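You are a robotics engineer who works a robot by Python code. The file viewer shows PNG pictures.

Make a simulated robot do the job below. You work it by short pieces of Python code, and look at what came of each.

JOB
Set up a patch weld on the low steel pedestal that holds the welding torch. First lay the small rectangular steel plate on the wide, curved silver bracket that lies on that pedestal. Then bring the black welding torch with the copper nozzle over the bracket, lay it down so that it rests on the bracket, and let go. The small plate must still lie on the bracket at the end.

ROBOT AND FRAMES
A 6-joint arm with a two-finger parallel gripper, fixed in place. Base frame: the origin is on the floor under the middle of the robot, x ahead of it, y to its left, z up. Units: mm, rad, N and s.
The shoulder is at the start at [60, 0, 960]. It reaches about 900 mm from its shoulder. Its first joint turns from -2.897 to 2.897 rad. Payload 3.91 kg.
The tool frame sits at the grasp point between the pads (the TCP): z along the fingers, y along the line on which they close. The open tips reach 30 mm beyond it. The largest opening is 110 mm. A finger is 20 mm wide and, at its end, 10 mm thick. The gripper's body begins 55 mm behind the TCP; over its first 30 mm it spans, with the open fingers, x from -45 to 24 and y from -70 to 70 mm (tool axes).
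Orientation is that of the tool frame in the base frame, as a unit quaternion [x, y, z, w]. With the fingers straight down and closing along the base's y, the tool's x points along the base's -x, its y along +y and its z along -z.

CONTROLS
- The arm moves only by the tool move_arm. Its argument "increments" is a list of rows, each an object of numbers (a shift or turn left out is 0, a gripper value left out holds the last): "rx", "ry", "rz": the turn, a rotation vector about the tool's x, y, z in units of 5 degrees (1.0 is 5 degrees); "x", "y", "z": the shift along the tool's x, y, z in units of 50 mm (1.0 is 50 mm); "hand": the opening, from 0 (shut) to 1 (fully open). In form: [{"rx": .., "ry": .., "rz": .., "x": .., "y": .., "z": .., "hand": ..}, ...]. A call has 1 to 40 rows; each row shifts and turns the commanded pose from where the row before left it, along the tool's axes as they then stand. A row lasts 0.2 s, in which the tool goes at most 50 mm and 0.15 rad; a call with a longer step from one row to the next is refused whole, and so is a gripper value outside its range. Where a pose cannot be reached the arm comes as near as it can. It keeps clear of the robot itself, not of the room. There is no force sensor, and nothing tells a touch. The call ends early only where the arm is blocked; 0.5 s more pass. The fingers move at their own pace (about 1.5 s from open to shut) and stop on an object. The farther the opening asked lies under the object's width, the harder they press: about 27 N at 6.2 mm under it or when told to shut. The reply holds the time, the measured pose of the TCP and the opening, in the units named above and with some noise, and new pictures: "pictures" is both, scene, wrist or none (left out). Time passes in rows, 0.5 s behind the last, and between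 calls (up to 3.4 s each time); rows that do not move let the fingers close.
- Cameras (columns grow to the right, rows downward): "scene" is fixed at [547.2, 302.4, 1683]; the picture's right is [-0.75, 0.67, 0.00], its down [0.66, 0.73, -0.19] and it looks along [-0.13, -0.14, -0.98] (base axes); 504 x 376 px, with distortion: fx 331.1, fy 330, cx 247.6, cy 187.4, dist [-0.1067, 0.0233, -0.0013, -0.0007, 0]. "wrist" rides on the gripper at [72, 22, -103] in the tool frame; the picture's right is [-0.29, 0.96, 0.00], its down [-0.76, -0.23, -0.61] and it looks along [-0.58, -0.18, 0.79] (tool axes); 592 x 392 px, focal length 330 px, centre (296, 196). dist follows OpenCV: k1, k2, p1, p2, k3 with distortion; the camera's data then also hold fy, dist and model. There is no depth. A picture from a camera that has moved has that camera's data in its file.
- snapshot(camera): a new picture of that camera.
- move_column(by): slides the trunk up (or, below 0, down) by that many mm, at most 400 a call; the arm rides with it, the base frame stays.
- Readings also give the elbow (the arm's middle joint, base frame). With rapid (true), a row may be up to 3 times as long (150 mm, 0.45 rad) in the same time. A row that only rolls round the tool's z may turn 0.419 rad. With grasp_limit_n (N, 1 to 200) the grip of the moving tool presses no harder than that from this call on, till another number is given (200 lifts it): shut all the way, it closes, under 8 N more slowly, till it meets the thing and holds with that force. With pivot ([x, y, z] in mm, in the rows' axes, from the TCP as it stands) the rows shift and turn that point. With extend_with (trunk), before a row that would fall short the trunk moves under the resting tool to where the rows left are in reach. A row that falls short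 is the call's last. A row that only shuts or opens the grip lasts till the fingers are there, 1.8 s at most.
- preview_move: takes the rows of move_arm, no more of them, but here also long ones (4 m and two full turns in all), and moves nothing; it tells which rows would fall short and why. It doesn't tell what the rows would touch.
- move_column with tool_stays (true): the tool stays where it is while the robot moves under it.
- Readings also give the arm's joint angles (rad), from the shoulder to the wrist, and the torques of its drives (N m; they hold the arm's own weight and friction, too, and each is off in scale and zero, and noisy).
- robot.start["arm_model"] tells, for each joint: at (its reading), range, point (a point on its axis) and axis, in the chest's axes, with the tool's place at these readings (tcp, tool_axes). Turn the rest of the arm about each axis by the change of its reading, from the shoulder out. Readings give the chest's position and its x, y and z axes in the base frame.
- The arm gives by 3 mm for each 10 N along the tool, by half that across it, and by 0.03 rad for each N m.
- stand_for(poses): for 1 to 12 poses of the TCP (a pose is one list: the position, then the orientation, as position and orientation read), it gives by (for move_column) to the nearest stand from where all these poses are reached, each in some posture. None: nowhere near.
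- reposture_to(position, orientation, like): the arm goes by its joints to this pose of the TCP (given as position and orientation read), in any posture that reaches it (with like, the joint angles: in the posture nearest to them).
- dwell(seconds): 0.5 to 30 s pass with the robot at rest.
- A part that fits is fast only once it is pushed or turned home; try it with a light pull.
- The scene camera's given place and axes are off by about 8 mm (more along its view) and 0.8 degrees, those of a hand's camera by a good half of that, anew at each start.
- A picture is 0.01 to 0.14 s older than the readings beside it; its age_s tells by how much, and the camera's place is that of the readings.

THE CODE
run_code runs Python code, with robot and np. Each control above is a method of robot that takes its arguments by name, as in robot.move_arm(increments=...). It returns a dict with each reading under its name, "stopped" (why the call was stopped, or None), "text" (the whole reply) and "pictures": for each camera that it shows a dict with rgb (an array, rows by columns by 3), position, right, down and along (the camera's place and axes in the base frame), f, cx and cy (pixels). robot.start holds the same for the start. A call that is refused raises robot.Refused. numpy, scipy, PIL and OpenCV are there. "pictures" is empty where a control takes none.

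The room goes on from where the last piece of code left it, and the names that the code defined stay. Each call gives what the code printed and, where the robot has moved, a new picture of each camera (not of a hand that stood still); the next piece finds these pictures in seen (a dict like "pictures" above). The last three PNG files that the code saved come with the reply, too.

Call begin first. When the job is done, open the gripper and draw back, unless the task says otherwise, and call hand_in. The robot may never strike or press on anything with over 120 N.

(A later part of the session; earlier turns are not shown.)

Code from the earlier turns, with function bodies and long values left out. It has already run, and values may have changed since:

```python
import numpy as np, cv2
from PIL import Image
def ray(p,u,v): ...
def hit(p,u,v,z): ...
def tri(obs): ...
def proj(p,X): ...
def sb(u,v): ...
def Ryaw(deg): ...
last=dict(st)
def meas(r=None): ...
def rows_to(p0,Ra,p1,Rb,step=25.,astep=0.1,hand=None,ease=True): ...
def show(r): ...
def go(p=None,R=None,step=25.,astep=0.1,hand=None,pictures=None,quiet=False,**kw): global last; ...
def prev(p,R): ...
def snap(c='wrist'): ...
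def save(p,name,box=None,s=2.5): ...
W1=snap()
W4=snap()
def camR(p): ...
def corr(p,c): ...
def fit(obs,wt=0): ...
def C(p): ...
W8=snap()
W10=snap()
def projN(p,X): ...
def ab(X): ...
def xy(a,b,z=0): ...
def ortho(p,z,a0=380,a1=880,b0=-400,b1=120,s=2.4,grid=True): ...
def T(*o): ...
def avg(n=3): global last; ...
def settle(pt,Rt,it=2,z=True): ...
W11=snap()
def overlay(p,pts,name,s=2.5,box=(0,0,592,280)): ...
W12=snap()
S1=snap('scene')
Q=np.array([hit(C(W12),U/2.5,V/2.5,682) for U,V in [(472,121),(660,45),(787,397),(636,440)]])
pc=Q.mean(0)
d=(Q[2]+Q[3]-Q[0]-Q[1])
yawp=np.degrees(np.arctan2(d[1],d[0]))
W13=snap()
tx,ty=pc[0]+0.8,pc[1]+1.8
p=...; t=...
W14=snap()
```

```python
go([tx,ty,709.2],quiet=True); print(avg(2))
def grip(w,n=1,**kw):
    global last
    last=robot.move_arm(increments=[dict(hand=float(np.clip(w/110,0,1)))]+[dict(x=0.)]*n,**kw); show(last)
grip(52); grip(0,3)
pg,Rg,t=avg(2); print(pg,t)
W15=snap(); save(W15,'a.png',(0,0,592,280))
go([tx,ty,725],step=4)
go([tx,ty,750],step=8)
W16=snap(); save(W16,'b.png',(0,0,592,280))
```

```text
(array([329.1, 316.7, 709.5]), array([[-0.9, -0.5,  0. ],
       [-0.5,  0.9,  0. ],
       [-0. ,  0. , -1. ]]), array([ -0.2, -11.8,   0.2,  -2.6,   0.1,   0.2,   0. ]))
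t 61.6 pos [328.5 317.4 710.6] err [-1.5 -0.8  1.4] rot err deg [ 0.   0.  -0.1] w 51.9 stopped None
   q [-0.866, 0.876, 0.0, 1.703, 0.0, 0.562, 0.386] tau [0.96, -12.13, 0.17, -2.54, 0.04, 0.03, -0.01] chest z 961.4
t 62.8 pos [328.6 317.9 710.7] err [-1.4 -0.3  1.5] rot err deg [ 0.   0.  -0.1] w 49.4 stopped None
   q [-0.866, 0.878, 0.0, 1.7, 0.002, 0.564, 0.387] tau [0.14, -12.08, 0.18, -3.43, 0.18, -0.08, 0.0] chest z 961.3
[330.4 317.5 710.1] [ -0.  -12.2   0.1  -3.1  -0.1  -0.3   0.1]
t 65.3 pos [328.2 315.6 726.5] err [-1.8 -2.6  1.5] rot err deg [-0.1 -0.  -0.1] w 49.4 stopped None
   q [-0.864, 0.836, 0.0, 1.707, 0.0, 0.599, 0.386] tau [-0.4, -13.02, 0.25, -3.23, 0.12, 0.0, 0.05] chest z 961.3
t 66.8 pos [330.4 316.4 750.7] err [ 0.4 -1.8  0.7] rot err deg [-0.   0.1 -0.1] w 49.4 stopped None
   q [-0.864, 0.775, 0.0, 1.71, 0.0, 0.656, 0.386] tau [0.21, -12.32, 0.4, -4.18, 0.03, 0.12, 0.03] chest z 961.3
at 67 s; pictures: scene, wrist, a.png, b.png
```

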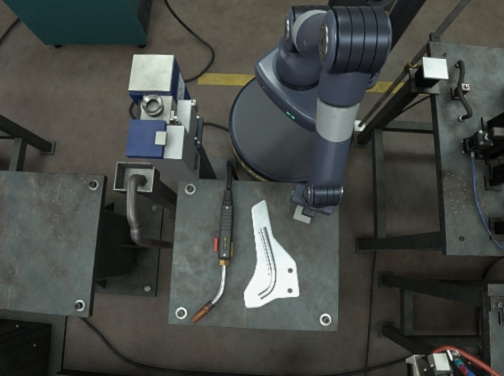

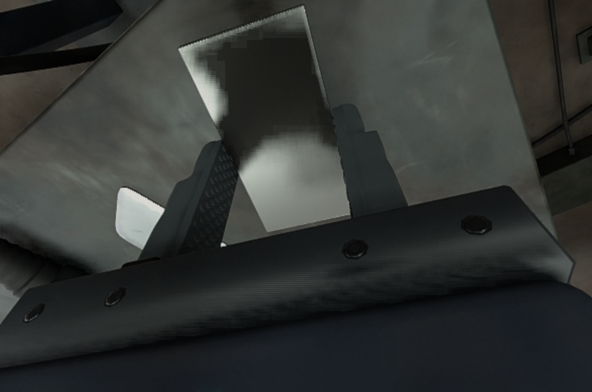

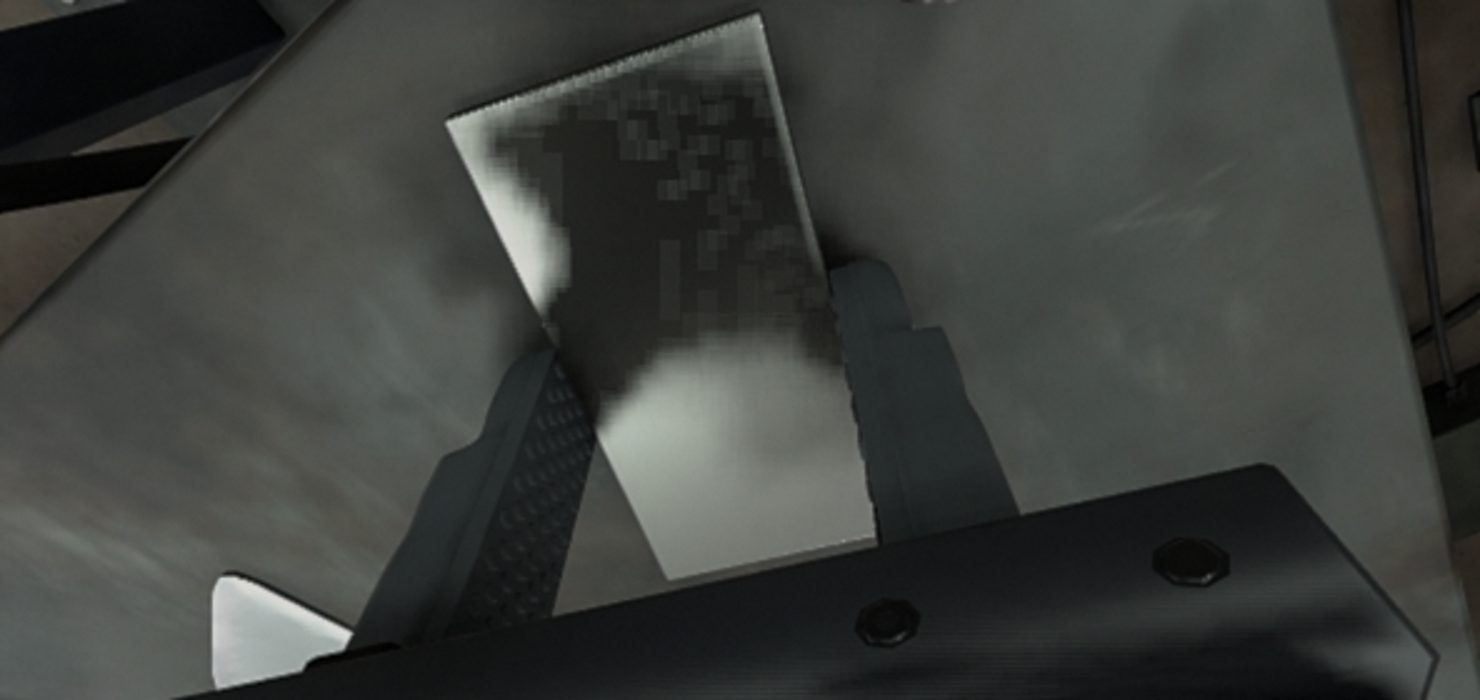

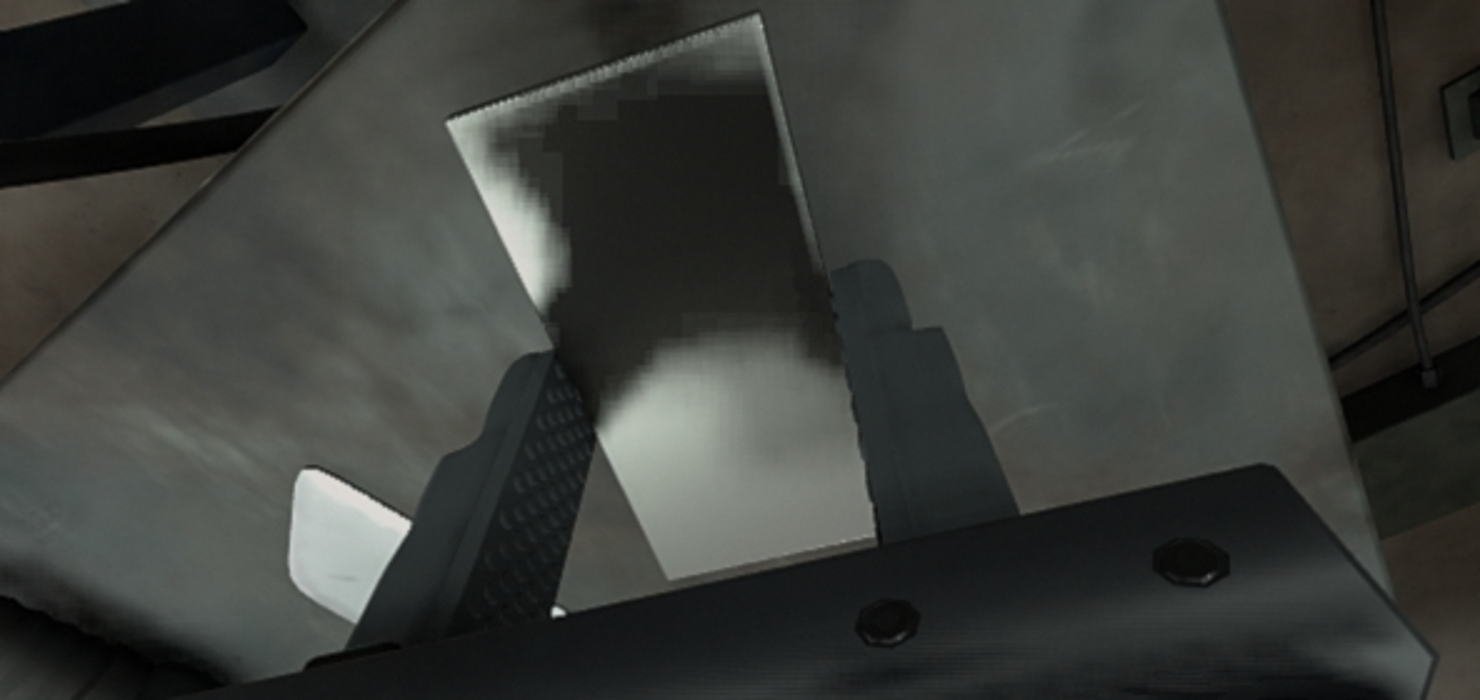

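```python
tp=xy(671,-52,750); print(tp)
go(tp,Ryaw(53),step=15,astep=0.06)
go([tp[0]+0.7,tp[1]+1.5,726],step=6)
p,R,t=avg(2); print(ab(p),t)
W17=snap(); save(W17,'a.png',(0,0,592,280))
# plate outline in tool frame
Qt=np.array([Rg.T@(hit(C(W15),U/2.5,V/2.5,682.3)-pg) for U,V in [(446,122),(760,14),(668,580)]]); print(Qt)
im=ortho(C(W17),682,a0=560,a1=780,b0=-160,b1=20,s=5)
for sx,sy in [(1,1),(1,-1),(-1,-1),(-1,1)]:
    X=ab(p+R@np.array([50*sx,25*sy,28])); cv2.circle(im,(int((X[0]-560)*5),int((20-X[1])*5)),5,(255,0,0),2)
Image.fromarray(im).save('b.png')
```

```text
[511.2 437.7 750. ]
t 70.7 pos [511.5 436.9 750.2] err [ 0.3 -0.8  0.2] rot err deg [ 0.2  0.1 -0. ] w 49.4 stopped None
   q [-0.766, 1.206, 0.0, 0.777, 0.003, 1.155, -0.157] tau [-0.21, -18.14, 0.11, -7.15, -0.02, 0.09, 0.06] chest z 961.3
t 72.4 pos [511.9 436.1 726.9] err [-0.  -3.1  0.9] rot err deg [ 0.2  0.1 -0. ] w 49.4 stopped None
   q [-0.768, 1.248, 0.0, 0.768, 0.003, 1.124, -0.157] tau [0.74, -18.85, 0.26, -6.49, 0.1, 0.01, 0.0] chest z 961.3
[670.3 -53.7 727. ] [  0.2 -18.4   0.1  -6.7   0.    0.    0. ]
[[ 51.1 -23.3  27.9]
 [ 51.3  25.8  27.9]
 [-48.  -23.3  27.7]]
at 73 s; pictures: scene, wrist, a.png, b.png
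```

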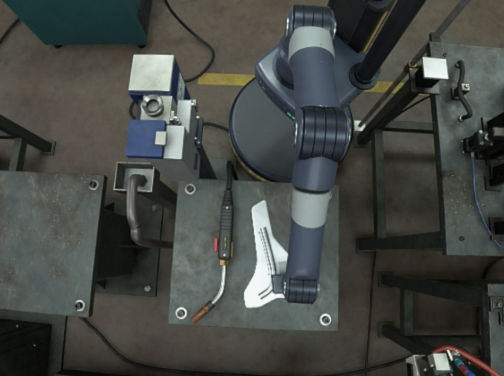

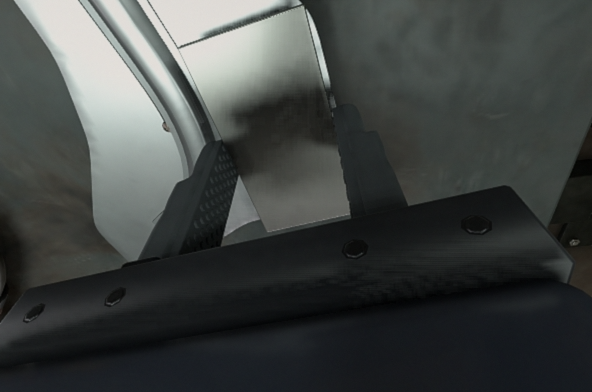

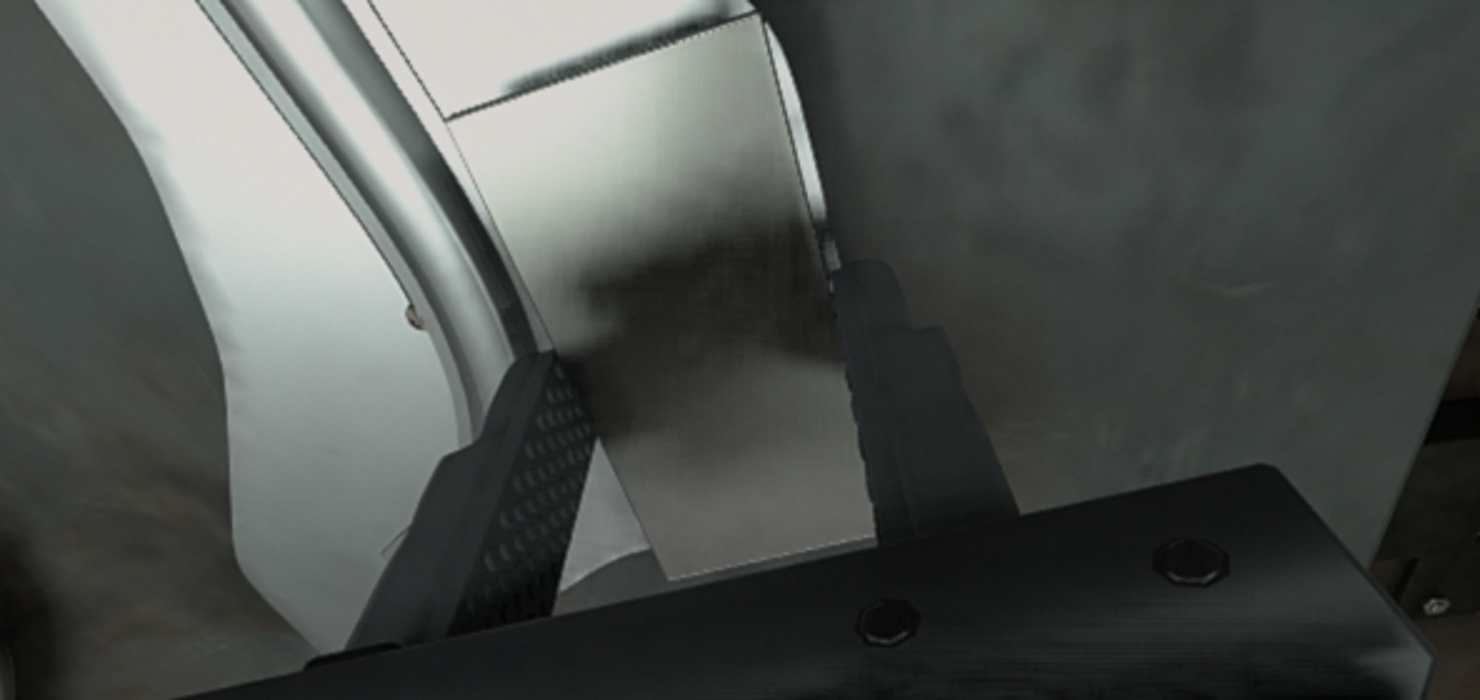

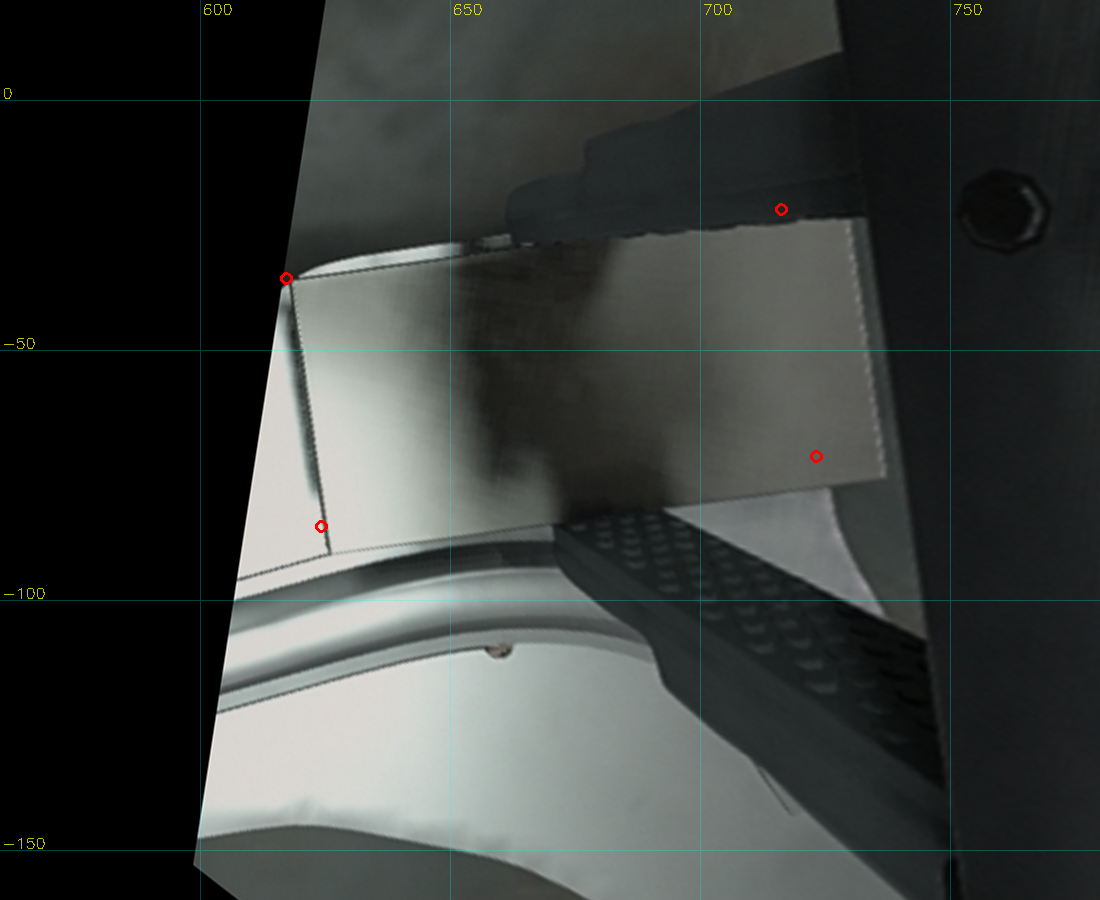

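```python
tx,ty=tp[0]+0.3,tp[1]+3.0
go([tx,ty,719],step=4,quiet=True)
for z in [716,714,712.5,711,709.5,708]:
    go([tx,ty,z],quiet=True)
    p,R,t=avg(2); print(z,ab(p),round(p[2]-z,1),t.round(2).tolist(),last['gripper_width'])
    if p[2]-z>2.2: break
W18=snap(); save(W18,'a.png',(0,0,592,280))
```

```text
716 [670.1 -51.4 715.5] -0.5 [0.3, -18.44, 0.32, -6.62, 0.04, 0.04, 0.04] 49.4
714 [671.1 -51.3 714. ] 0.0 [0.2, -18.62, 0.2, -6.65, 0.04, 0.04, 0.02] 49.4
712.5 [671.1 -51.2 713.6] 1.1 [0.38, -17.93, 0.26, -6.23, 0.0, 0.0, 0.02] 49.4
711 [670.8 -50.8 713. ] 2.0 [0.55, -16.13, 0.15, -5.22, 0.1, -0.1, 0.03] 49.4
709.5 [670.9 -50.8 712.8] 3.3 [0.92, -15.27, 0.2, -4.94, 0.12, -0.18, 0.0] 49.4
at 82 s; pictures: scene, wrist, a.png
```

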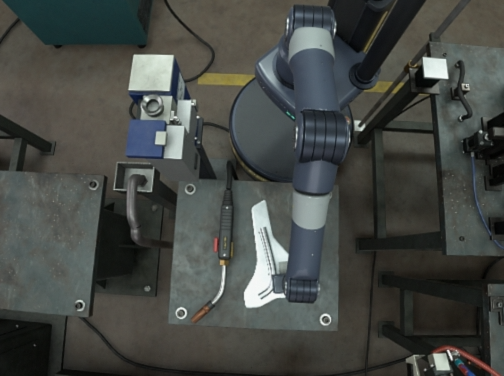

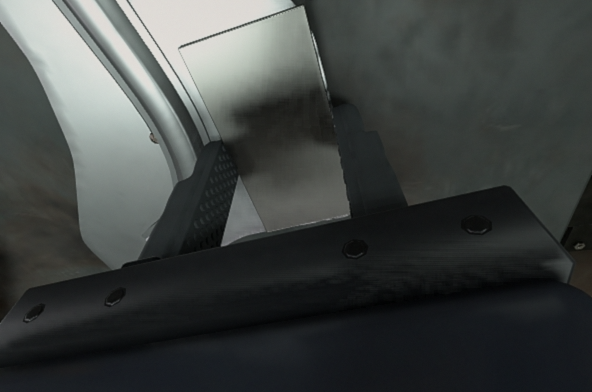

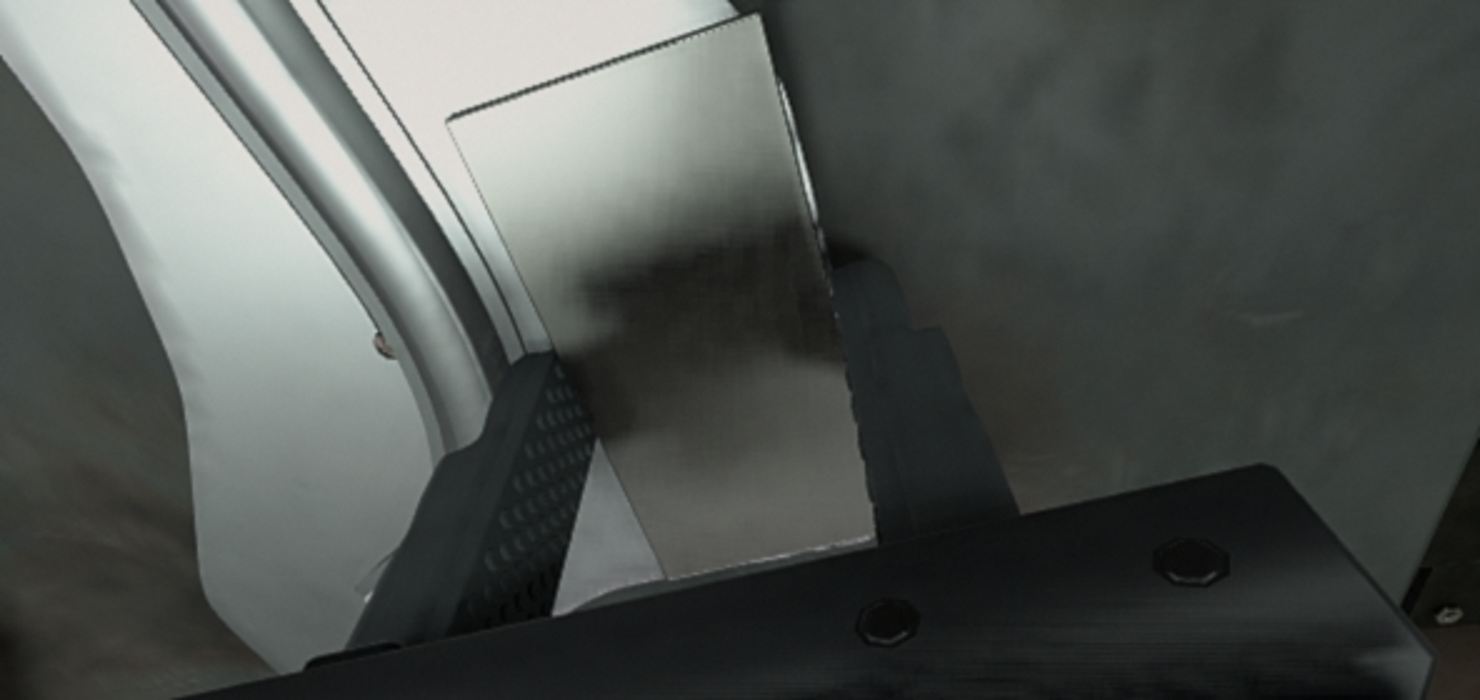

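```python
go([tx,ty,713],quiet=True)
grip(54,2)
go([tx,ty,722],step=3)
go([tx,ty,770],step=12,hand=70/110)
go(xy(630,-70,790),Ryaw(45))
W19=snap(); save(W19,'a.png',(0,0,592,280))
Image.fromarray(ortho(C(W19),684,a0=560,a1=780,b0=-160,b1=20,s=5)).save('b.png')
```

```text
t 82.9 pos [510.5 438.2 712.9] err [-1.  -2.5 -0.1] rot err deg [-0.1  0.1 -0.1] w 54.3 stopped None
   q [-0.77, 1.274, 0.0, 0.756, 0.002, 1.11, -0.154] tau [0.23, -17.89, 0.2, -6.1, 0.15, 0.05, 0.01] chest z 961.3
t 84.3 pos [509.9 437.9 722.3] err [-1.6 -2.8  0.3] rot err deg [ 0.1  0.2 -0.1] w 54.3 stopped None
   q [-0.77, 1.258, 0.0, 0.759, 0.002, 1.122, -0.154] tau [0.16, -17.8, 0.22, -6.23, 0.02, 0.1, 0.05] chest z 961.3
t 85.9 pos [510.5 438.1 769.1] err [-1.  -2.6 -0.9] rot err deg [-0.1  0.2 -0.1] w 70.6 stopped None
   q [-0.77, 1.182, 0.0, 0.759, 0.002, 1.201, -0.154] tau [0.27, -17.77, 0.17, -6.25, 0.05, -0.06, 0.05] chest z 961.3
t 87.2 pos [495.2 393.6 789.7] err [ 0.2 -2.4 -0.3] rot err deg [0.1 0.1 0. ] w 70.6 stopped None
   q [-0.735, 1.035, 0.0, 0.995, 0.002, 1.114, -0.051] tau [0.54, -15.98, 0.1, -6.27, -0.01, 0.11, -0.02] chest z 961.3
at 87 s; pictures: scene, wrist, a.png, b.png
```

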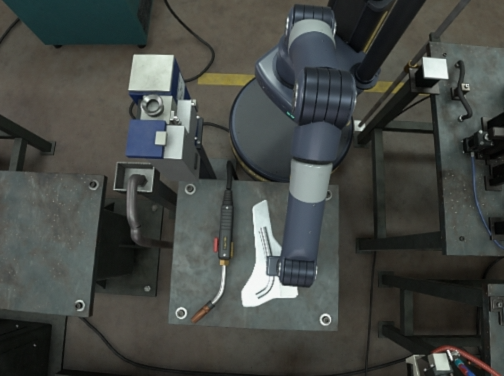

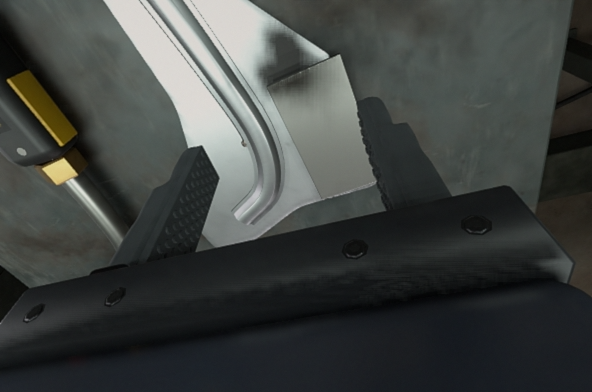

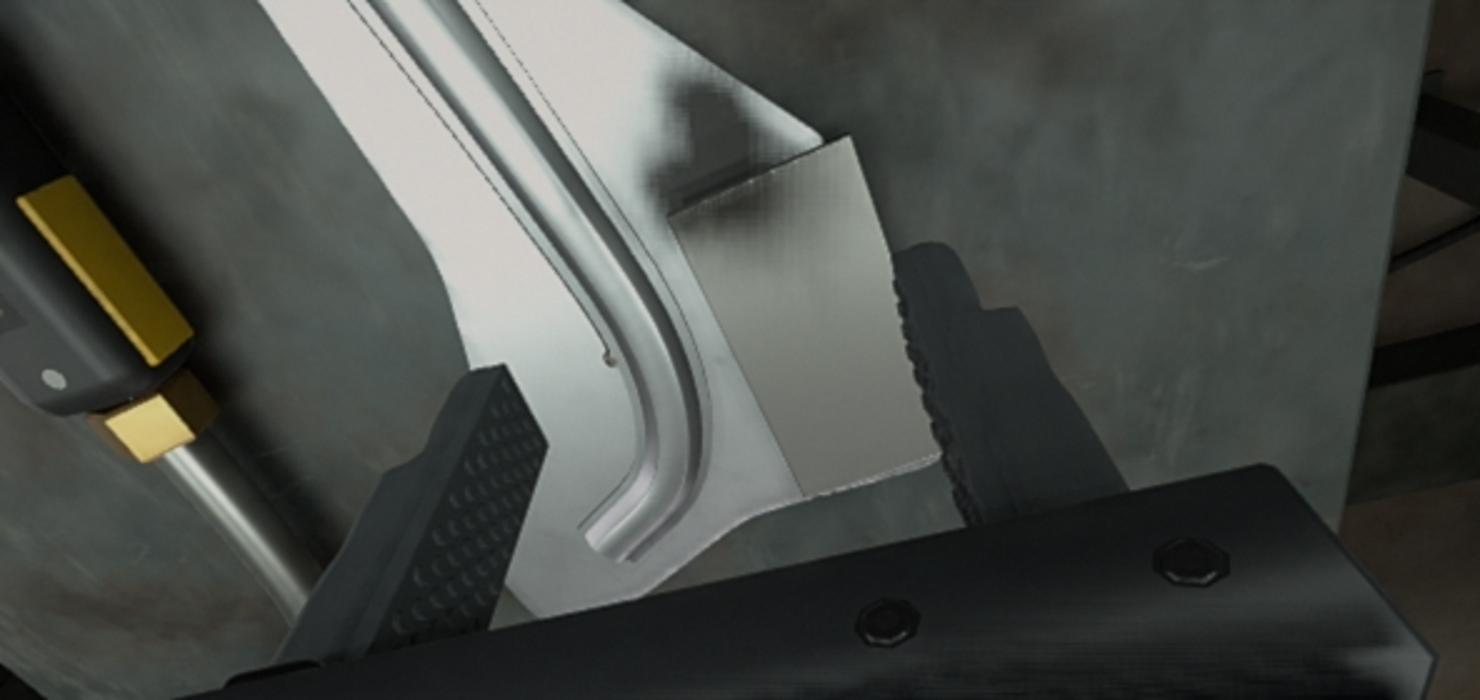

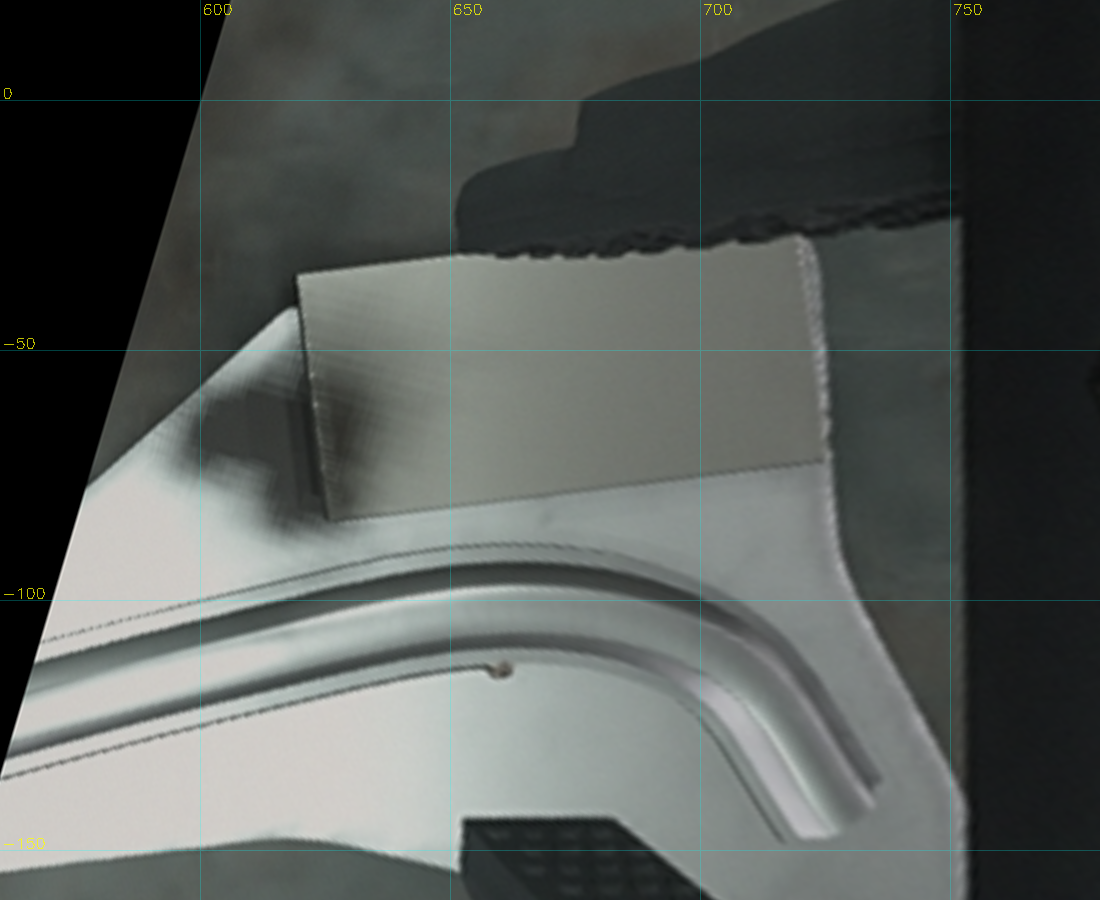

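```python
go(xy(540,-160,930),Ryaw(58),hand=1)
W20=snap(); save(W20,'a.png',(0,0,592,280))
go(xy(400,-200,930),Ryaw(58))
W21=snap(); save(W21,'b.png',(0,0,592,280))
go(xy(420,-170,900),Ryaw(-35),astep=0.14)
W22=snap(); save(W22,'c.png',(0,0,592,280))
```

```text
t 89.7 pos [495.1 266.8 929.8] err [ 0.1 -1.9 -0.2] rot err deg [-0.1 -0.1 -0.2] w 110.1 stopped None
   q [-0.55, 0.654, 0.0, 1.225, -0.002, 1.262, -0.457] tau [0.79, -13.02, 0.01, -6.49, -0.09, 0.11, 0.02] chest z 961.3
t 91.8 pos [423.6 139.1 929.6] err [-0.7 -2.3 -0.4] rot err deg [-0.1 -0.1 -0.2] w 110.1 stopped None
   q [-0.365, 0.361, 0.0, 1.669, -0.002, 1.112, -0.642] tau [-0.46, -8.4, 0.16, -6.39, -0.14, 0.09, 0.08] chest z 961.3
t 94.9 pos [416.5 173.9 899.8] err [-0.7 -2.9 -0.2] rot err deg [ 0.4  0.  -0.2] w 110.1 stopped None
   q [-0.454, 0.426, 0.0, 1.684, 0.003, 1.028, 1.063] tau [1.07, -9.7, 0.26, -5.95, 0.15, 0.05, 0.02] chest z 961.3
at 95 s; pictures: scene, wrist, a.png, b.png, c.png
```

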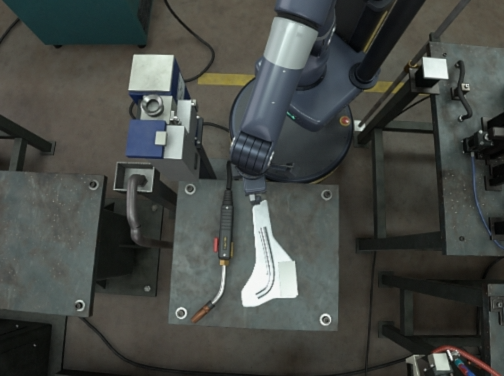

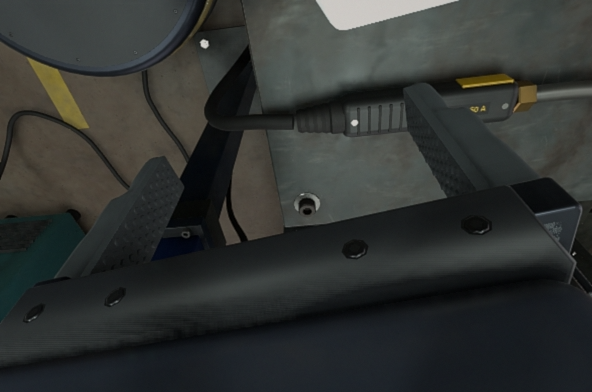

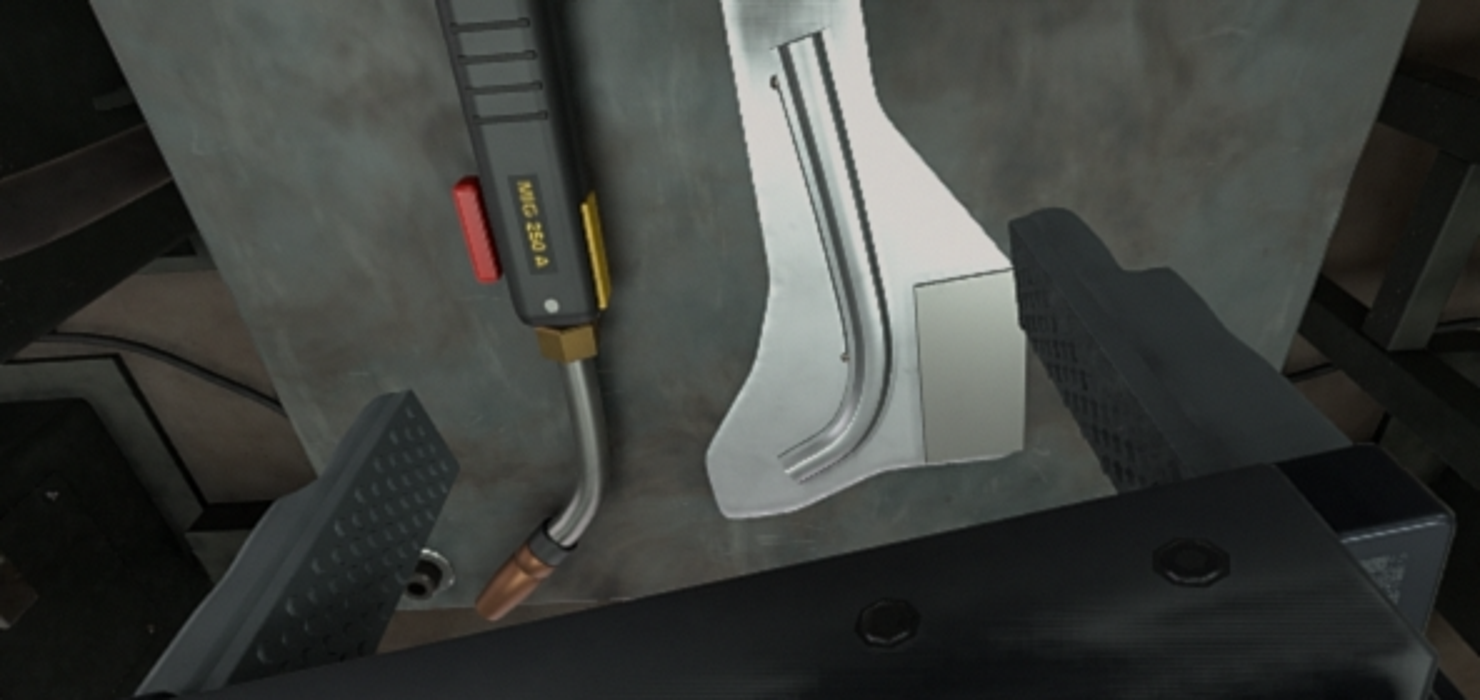

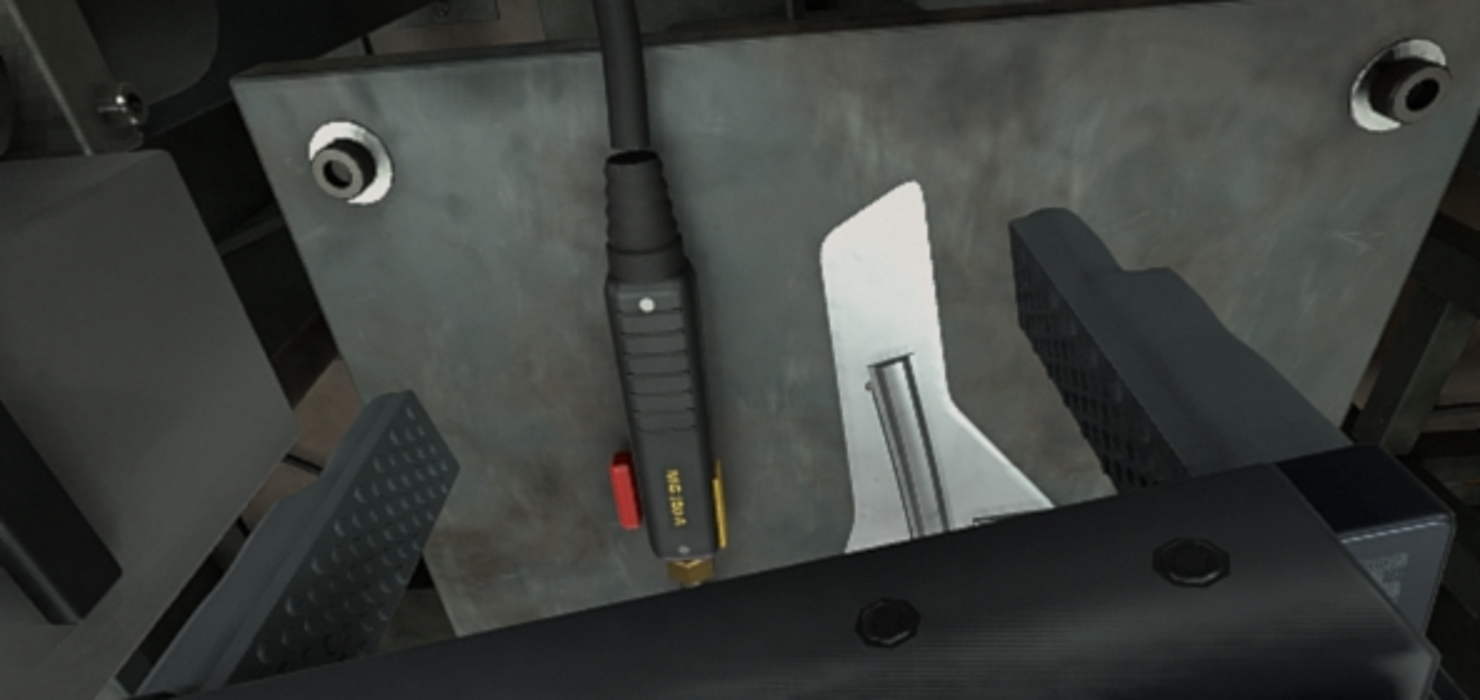

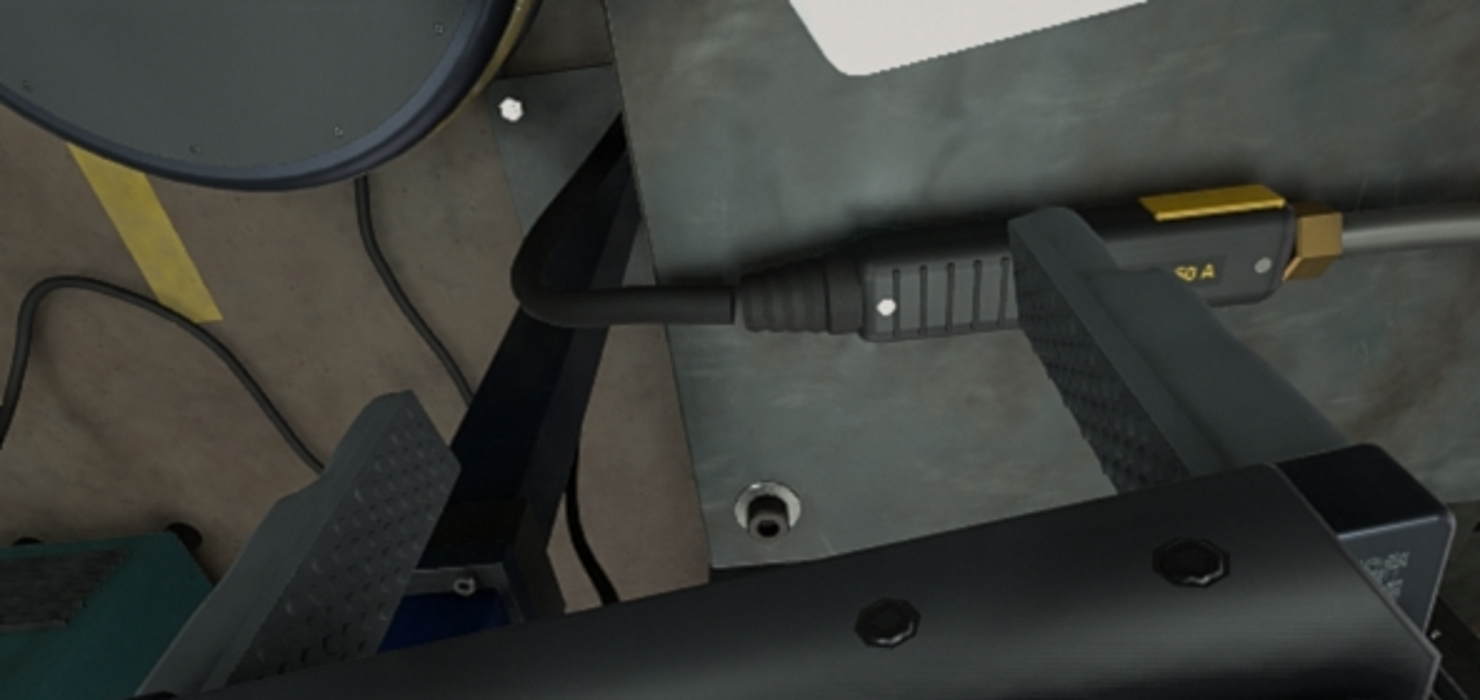

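```python
def combo(z,a0,a1,b0,b1,s,split=560):
    i1=ortho(C(W21),z,a0,a1,b0,b1,s); i2=ortho(C(W20),z,a0,a1,b0,b1,s)
    k=int((split-a0)*s); i1[:,k:]=i2[:,k:]; return i1
Image.fromarray(combo(697,360,860,-370,0,3)).save('a.png')
Image.fromarray(combo(683,360,860,-370,0,3)).save('b.png')
print('screw rear',T((W21,647,304),(W22,886,307),(W1,290,87),(W8,593,518),(W10,623,508)))
print('screw front',T((W20,552,306),(W21,684,550),(W22,1263,266),(W19,54,379),(W4,157,488),(W10,927,436)))
```

```text
screw rear (array([504.4, 163.3, 713.1]), array([ 472.1, -241.2,  713.1]), [1.2, 0.7, 1.3, 1.0, 0.9])
screw front (array([601.6, 261.3, 714. ]), array([ 610.2, -240.6,  714. ]), [0.8, 0.6, 0.2, 1.0, 0.5, 1.1])
at 95 s; pictures: a.png, b.png
```

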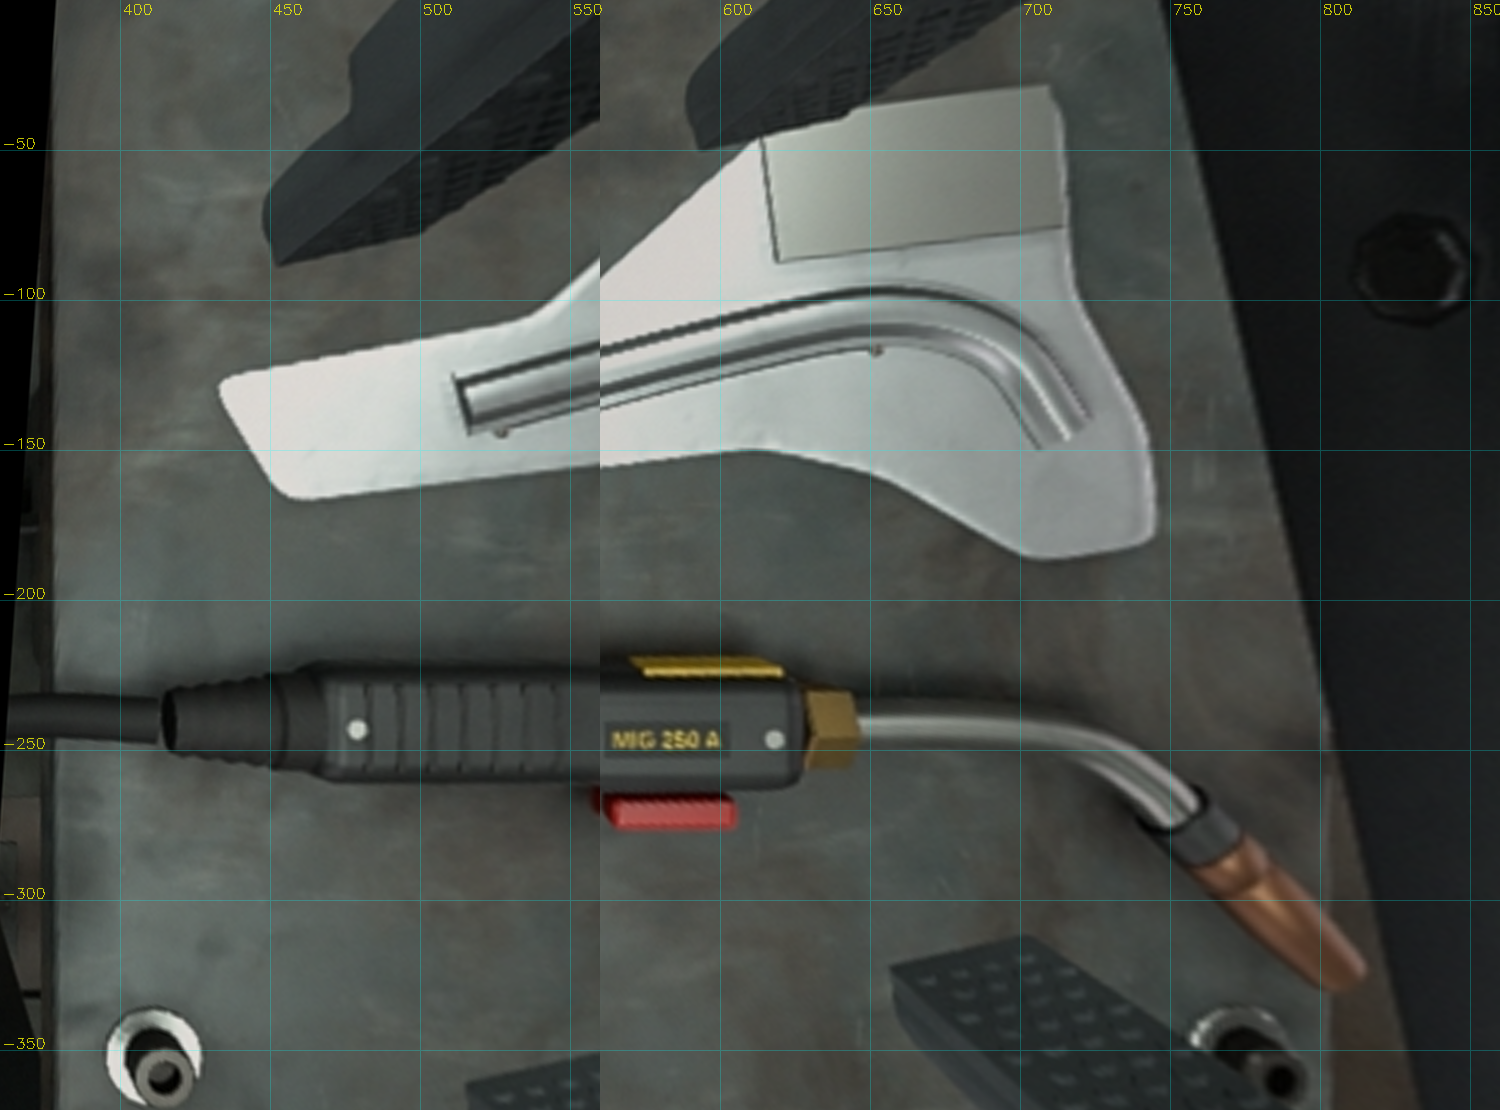

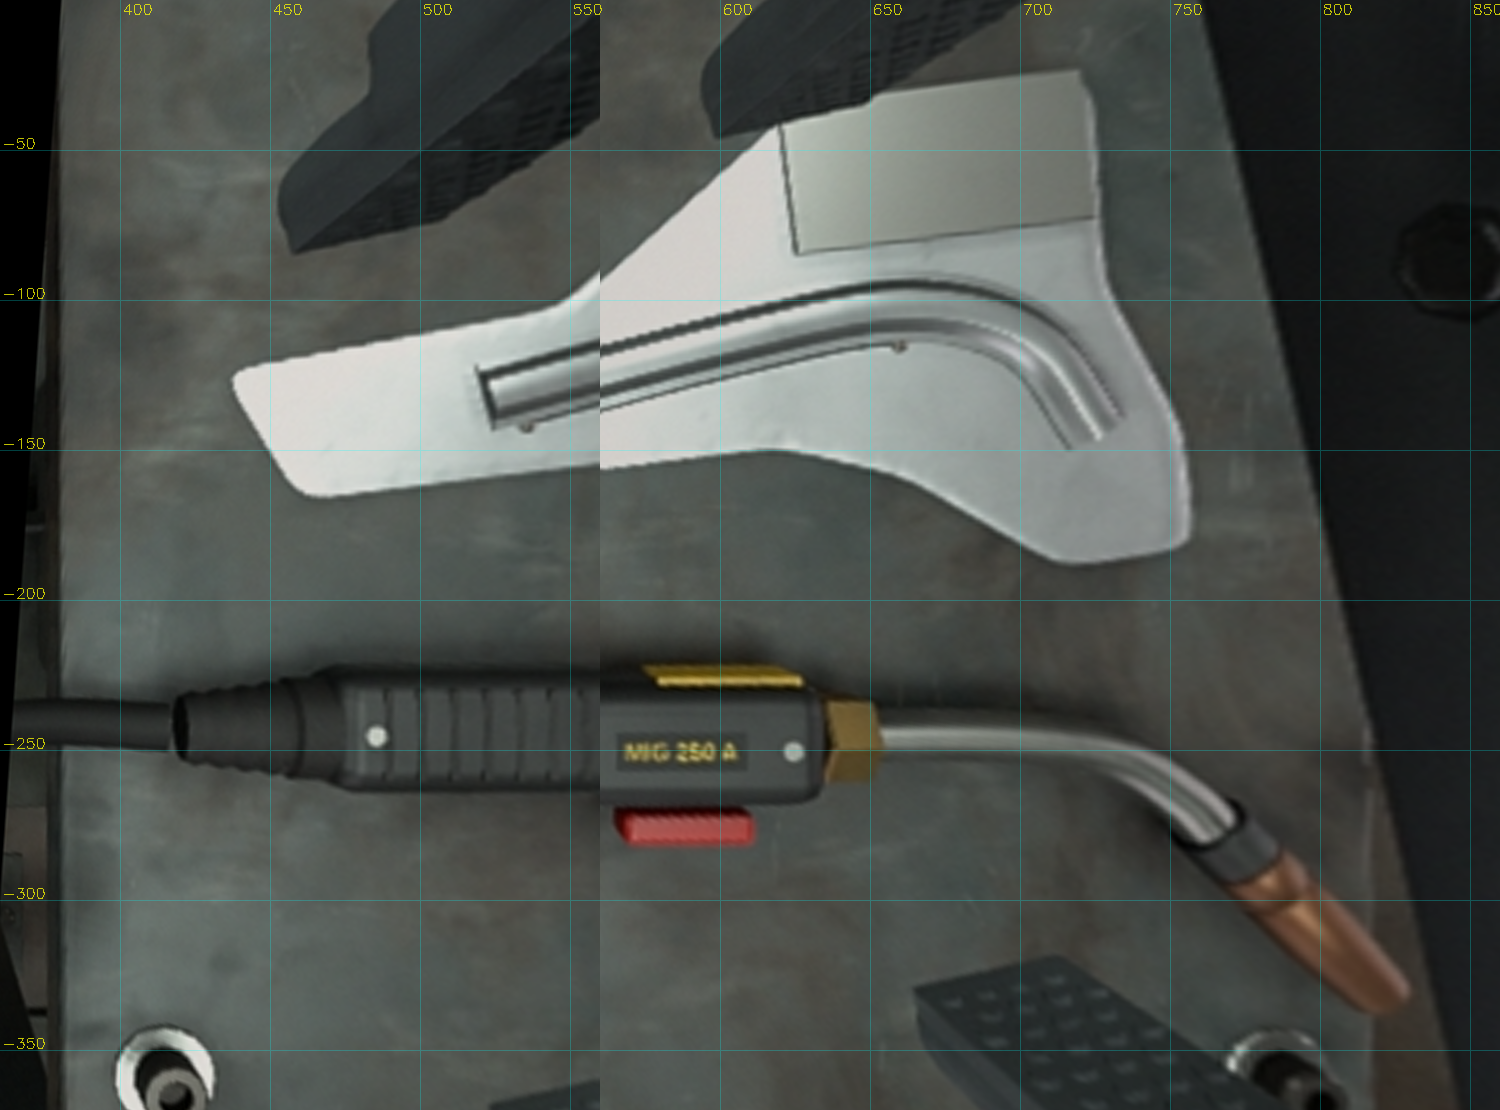

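```python
ga,gb=543,-241
go(xy(500,-200,880),Ryaw(45),astep=0.14,hand=70/110)
go(xy(ga,gb,770),Ryaw(45.2),step=18)
p,R,t0=avg(12); print(ab(p),t0.round(3).tolist(),last['joint angles'])
p0b=p
W23=snap(); save(W23,'a.png',(0,0,592,280))
im=ortho(C(W23),713,a0=460,a1=660,b0=-310,b1=-170,s=6)
Image.fromarray(im).save('b.png')
```

```text
t 97.7 pos [495.2 209.5 879.7] err [ 0.2 -2.6 -0.3] rot err deg [ 0.2  0.2 -0.1] w 69.9 stopped None
   q [-0.449, 0.654, 0.0, 1.395, 0.005, 1.093, -0.337] tau [-0.06, -12.42, 0.11, -5.71, 0.1, -0.05, 0.07] chest z 961.3
t 99.8 pos [553.9 211.4 770.2] err [-0.5 -2.1  0.2] rot err deg [-0.4 -0.   0.1] w 69.9 stopped None
   q [-0.405, 0.955, 0.0, 1.234, -0.005, 0.953, -0.382] tau [-0.45, -15.42, 0.42, -5.15, 0.03, -0.03, 0.09] chest z 960.6
[ 541.1 -243.2  770. ] [0.2, -15.01, 0.158, -5.383, 0.004, 0.035, 0.038] [-0.405, 0.955, 0.0, 1.236, -0.005, 0.953, -0.382]
at 106 s; pictures: scene, wrist, a.png, b.png
```

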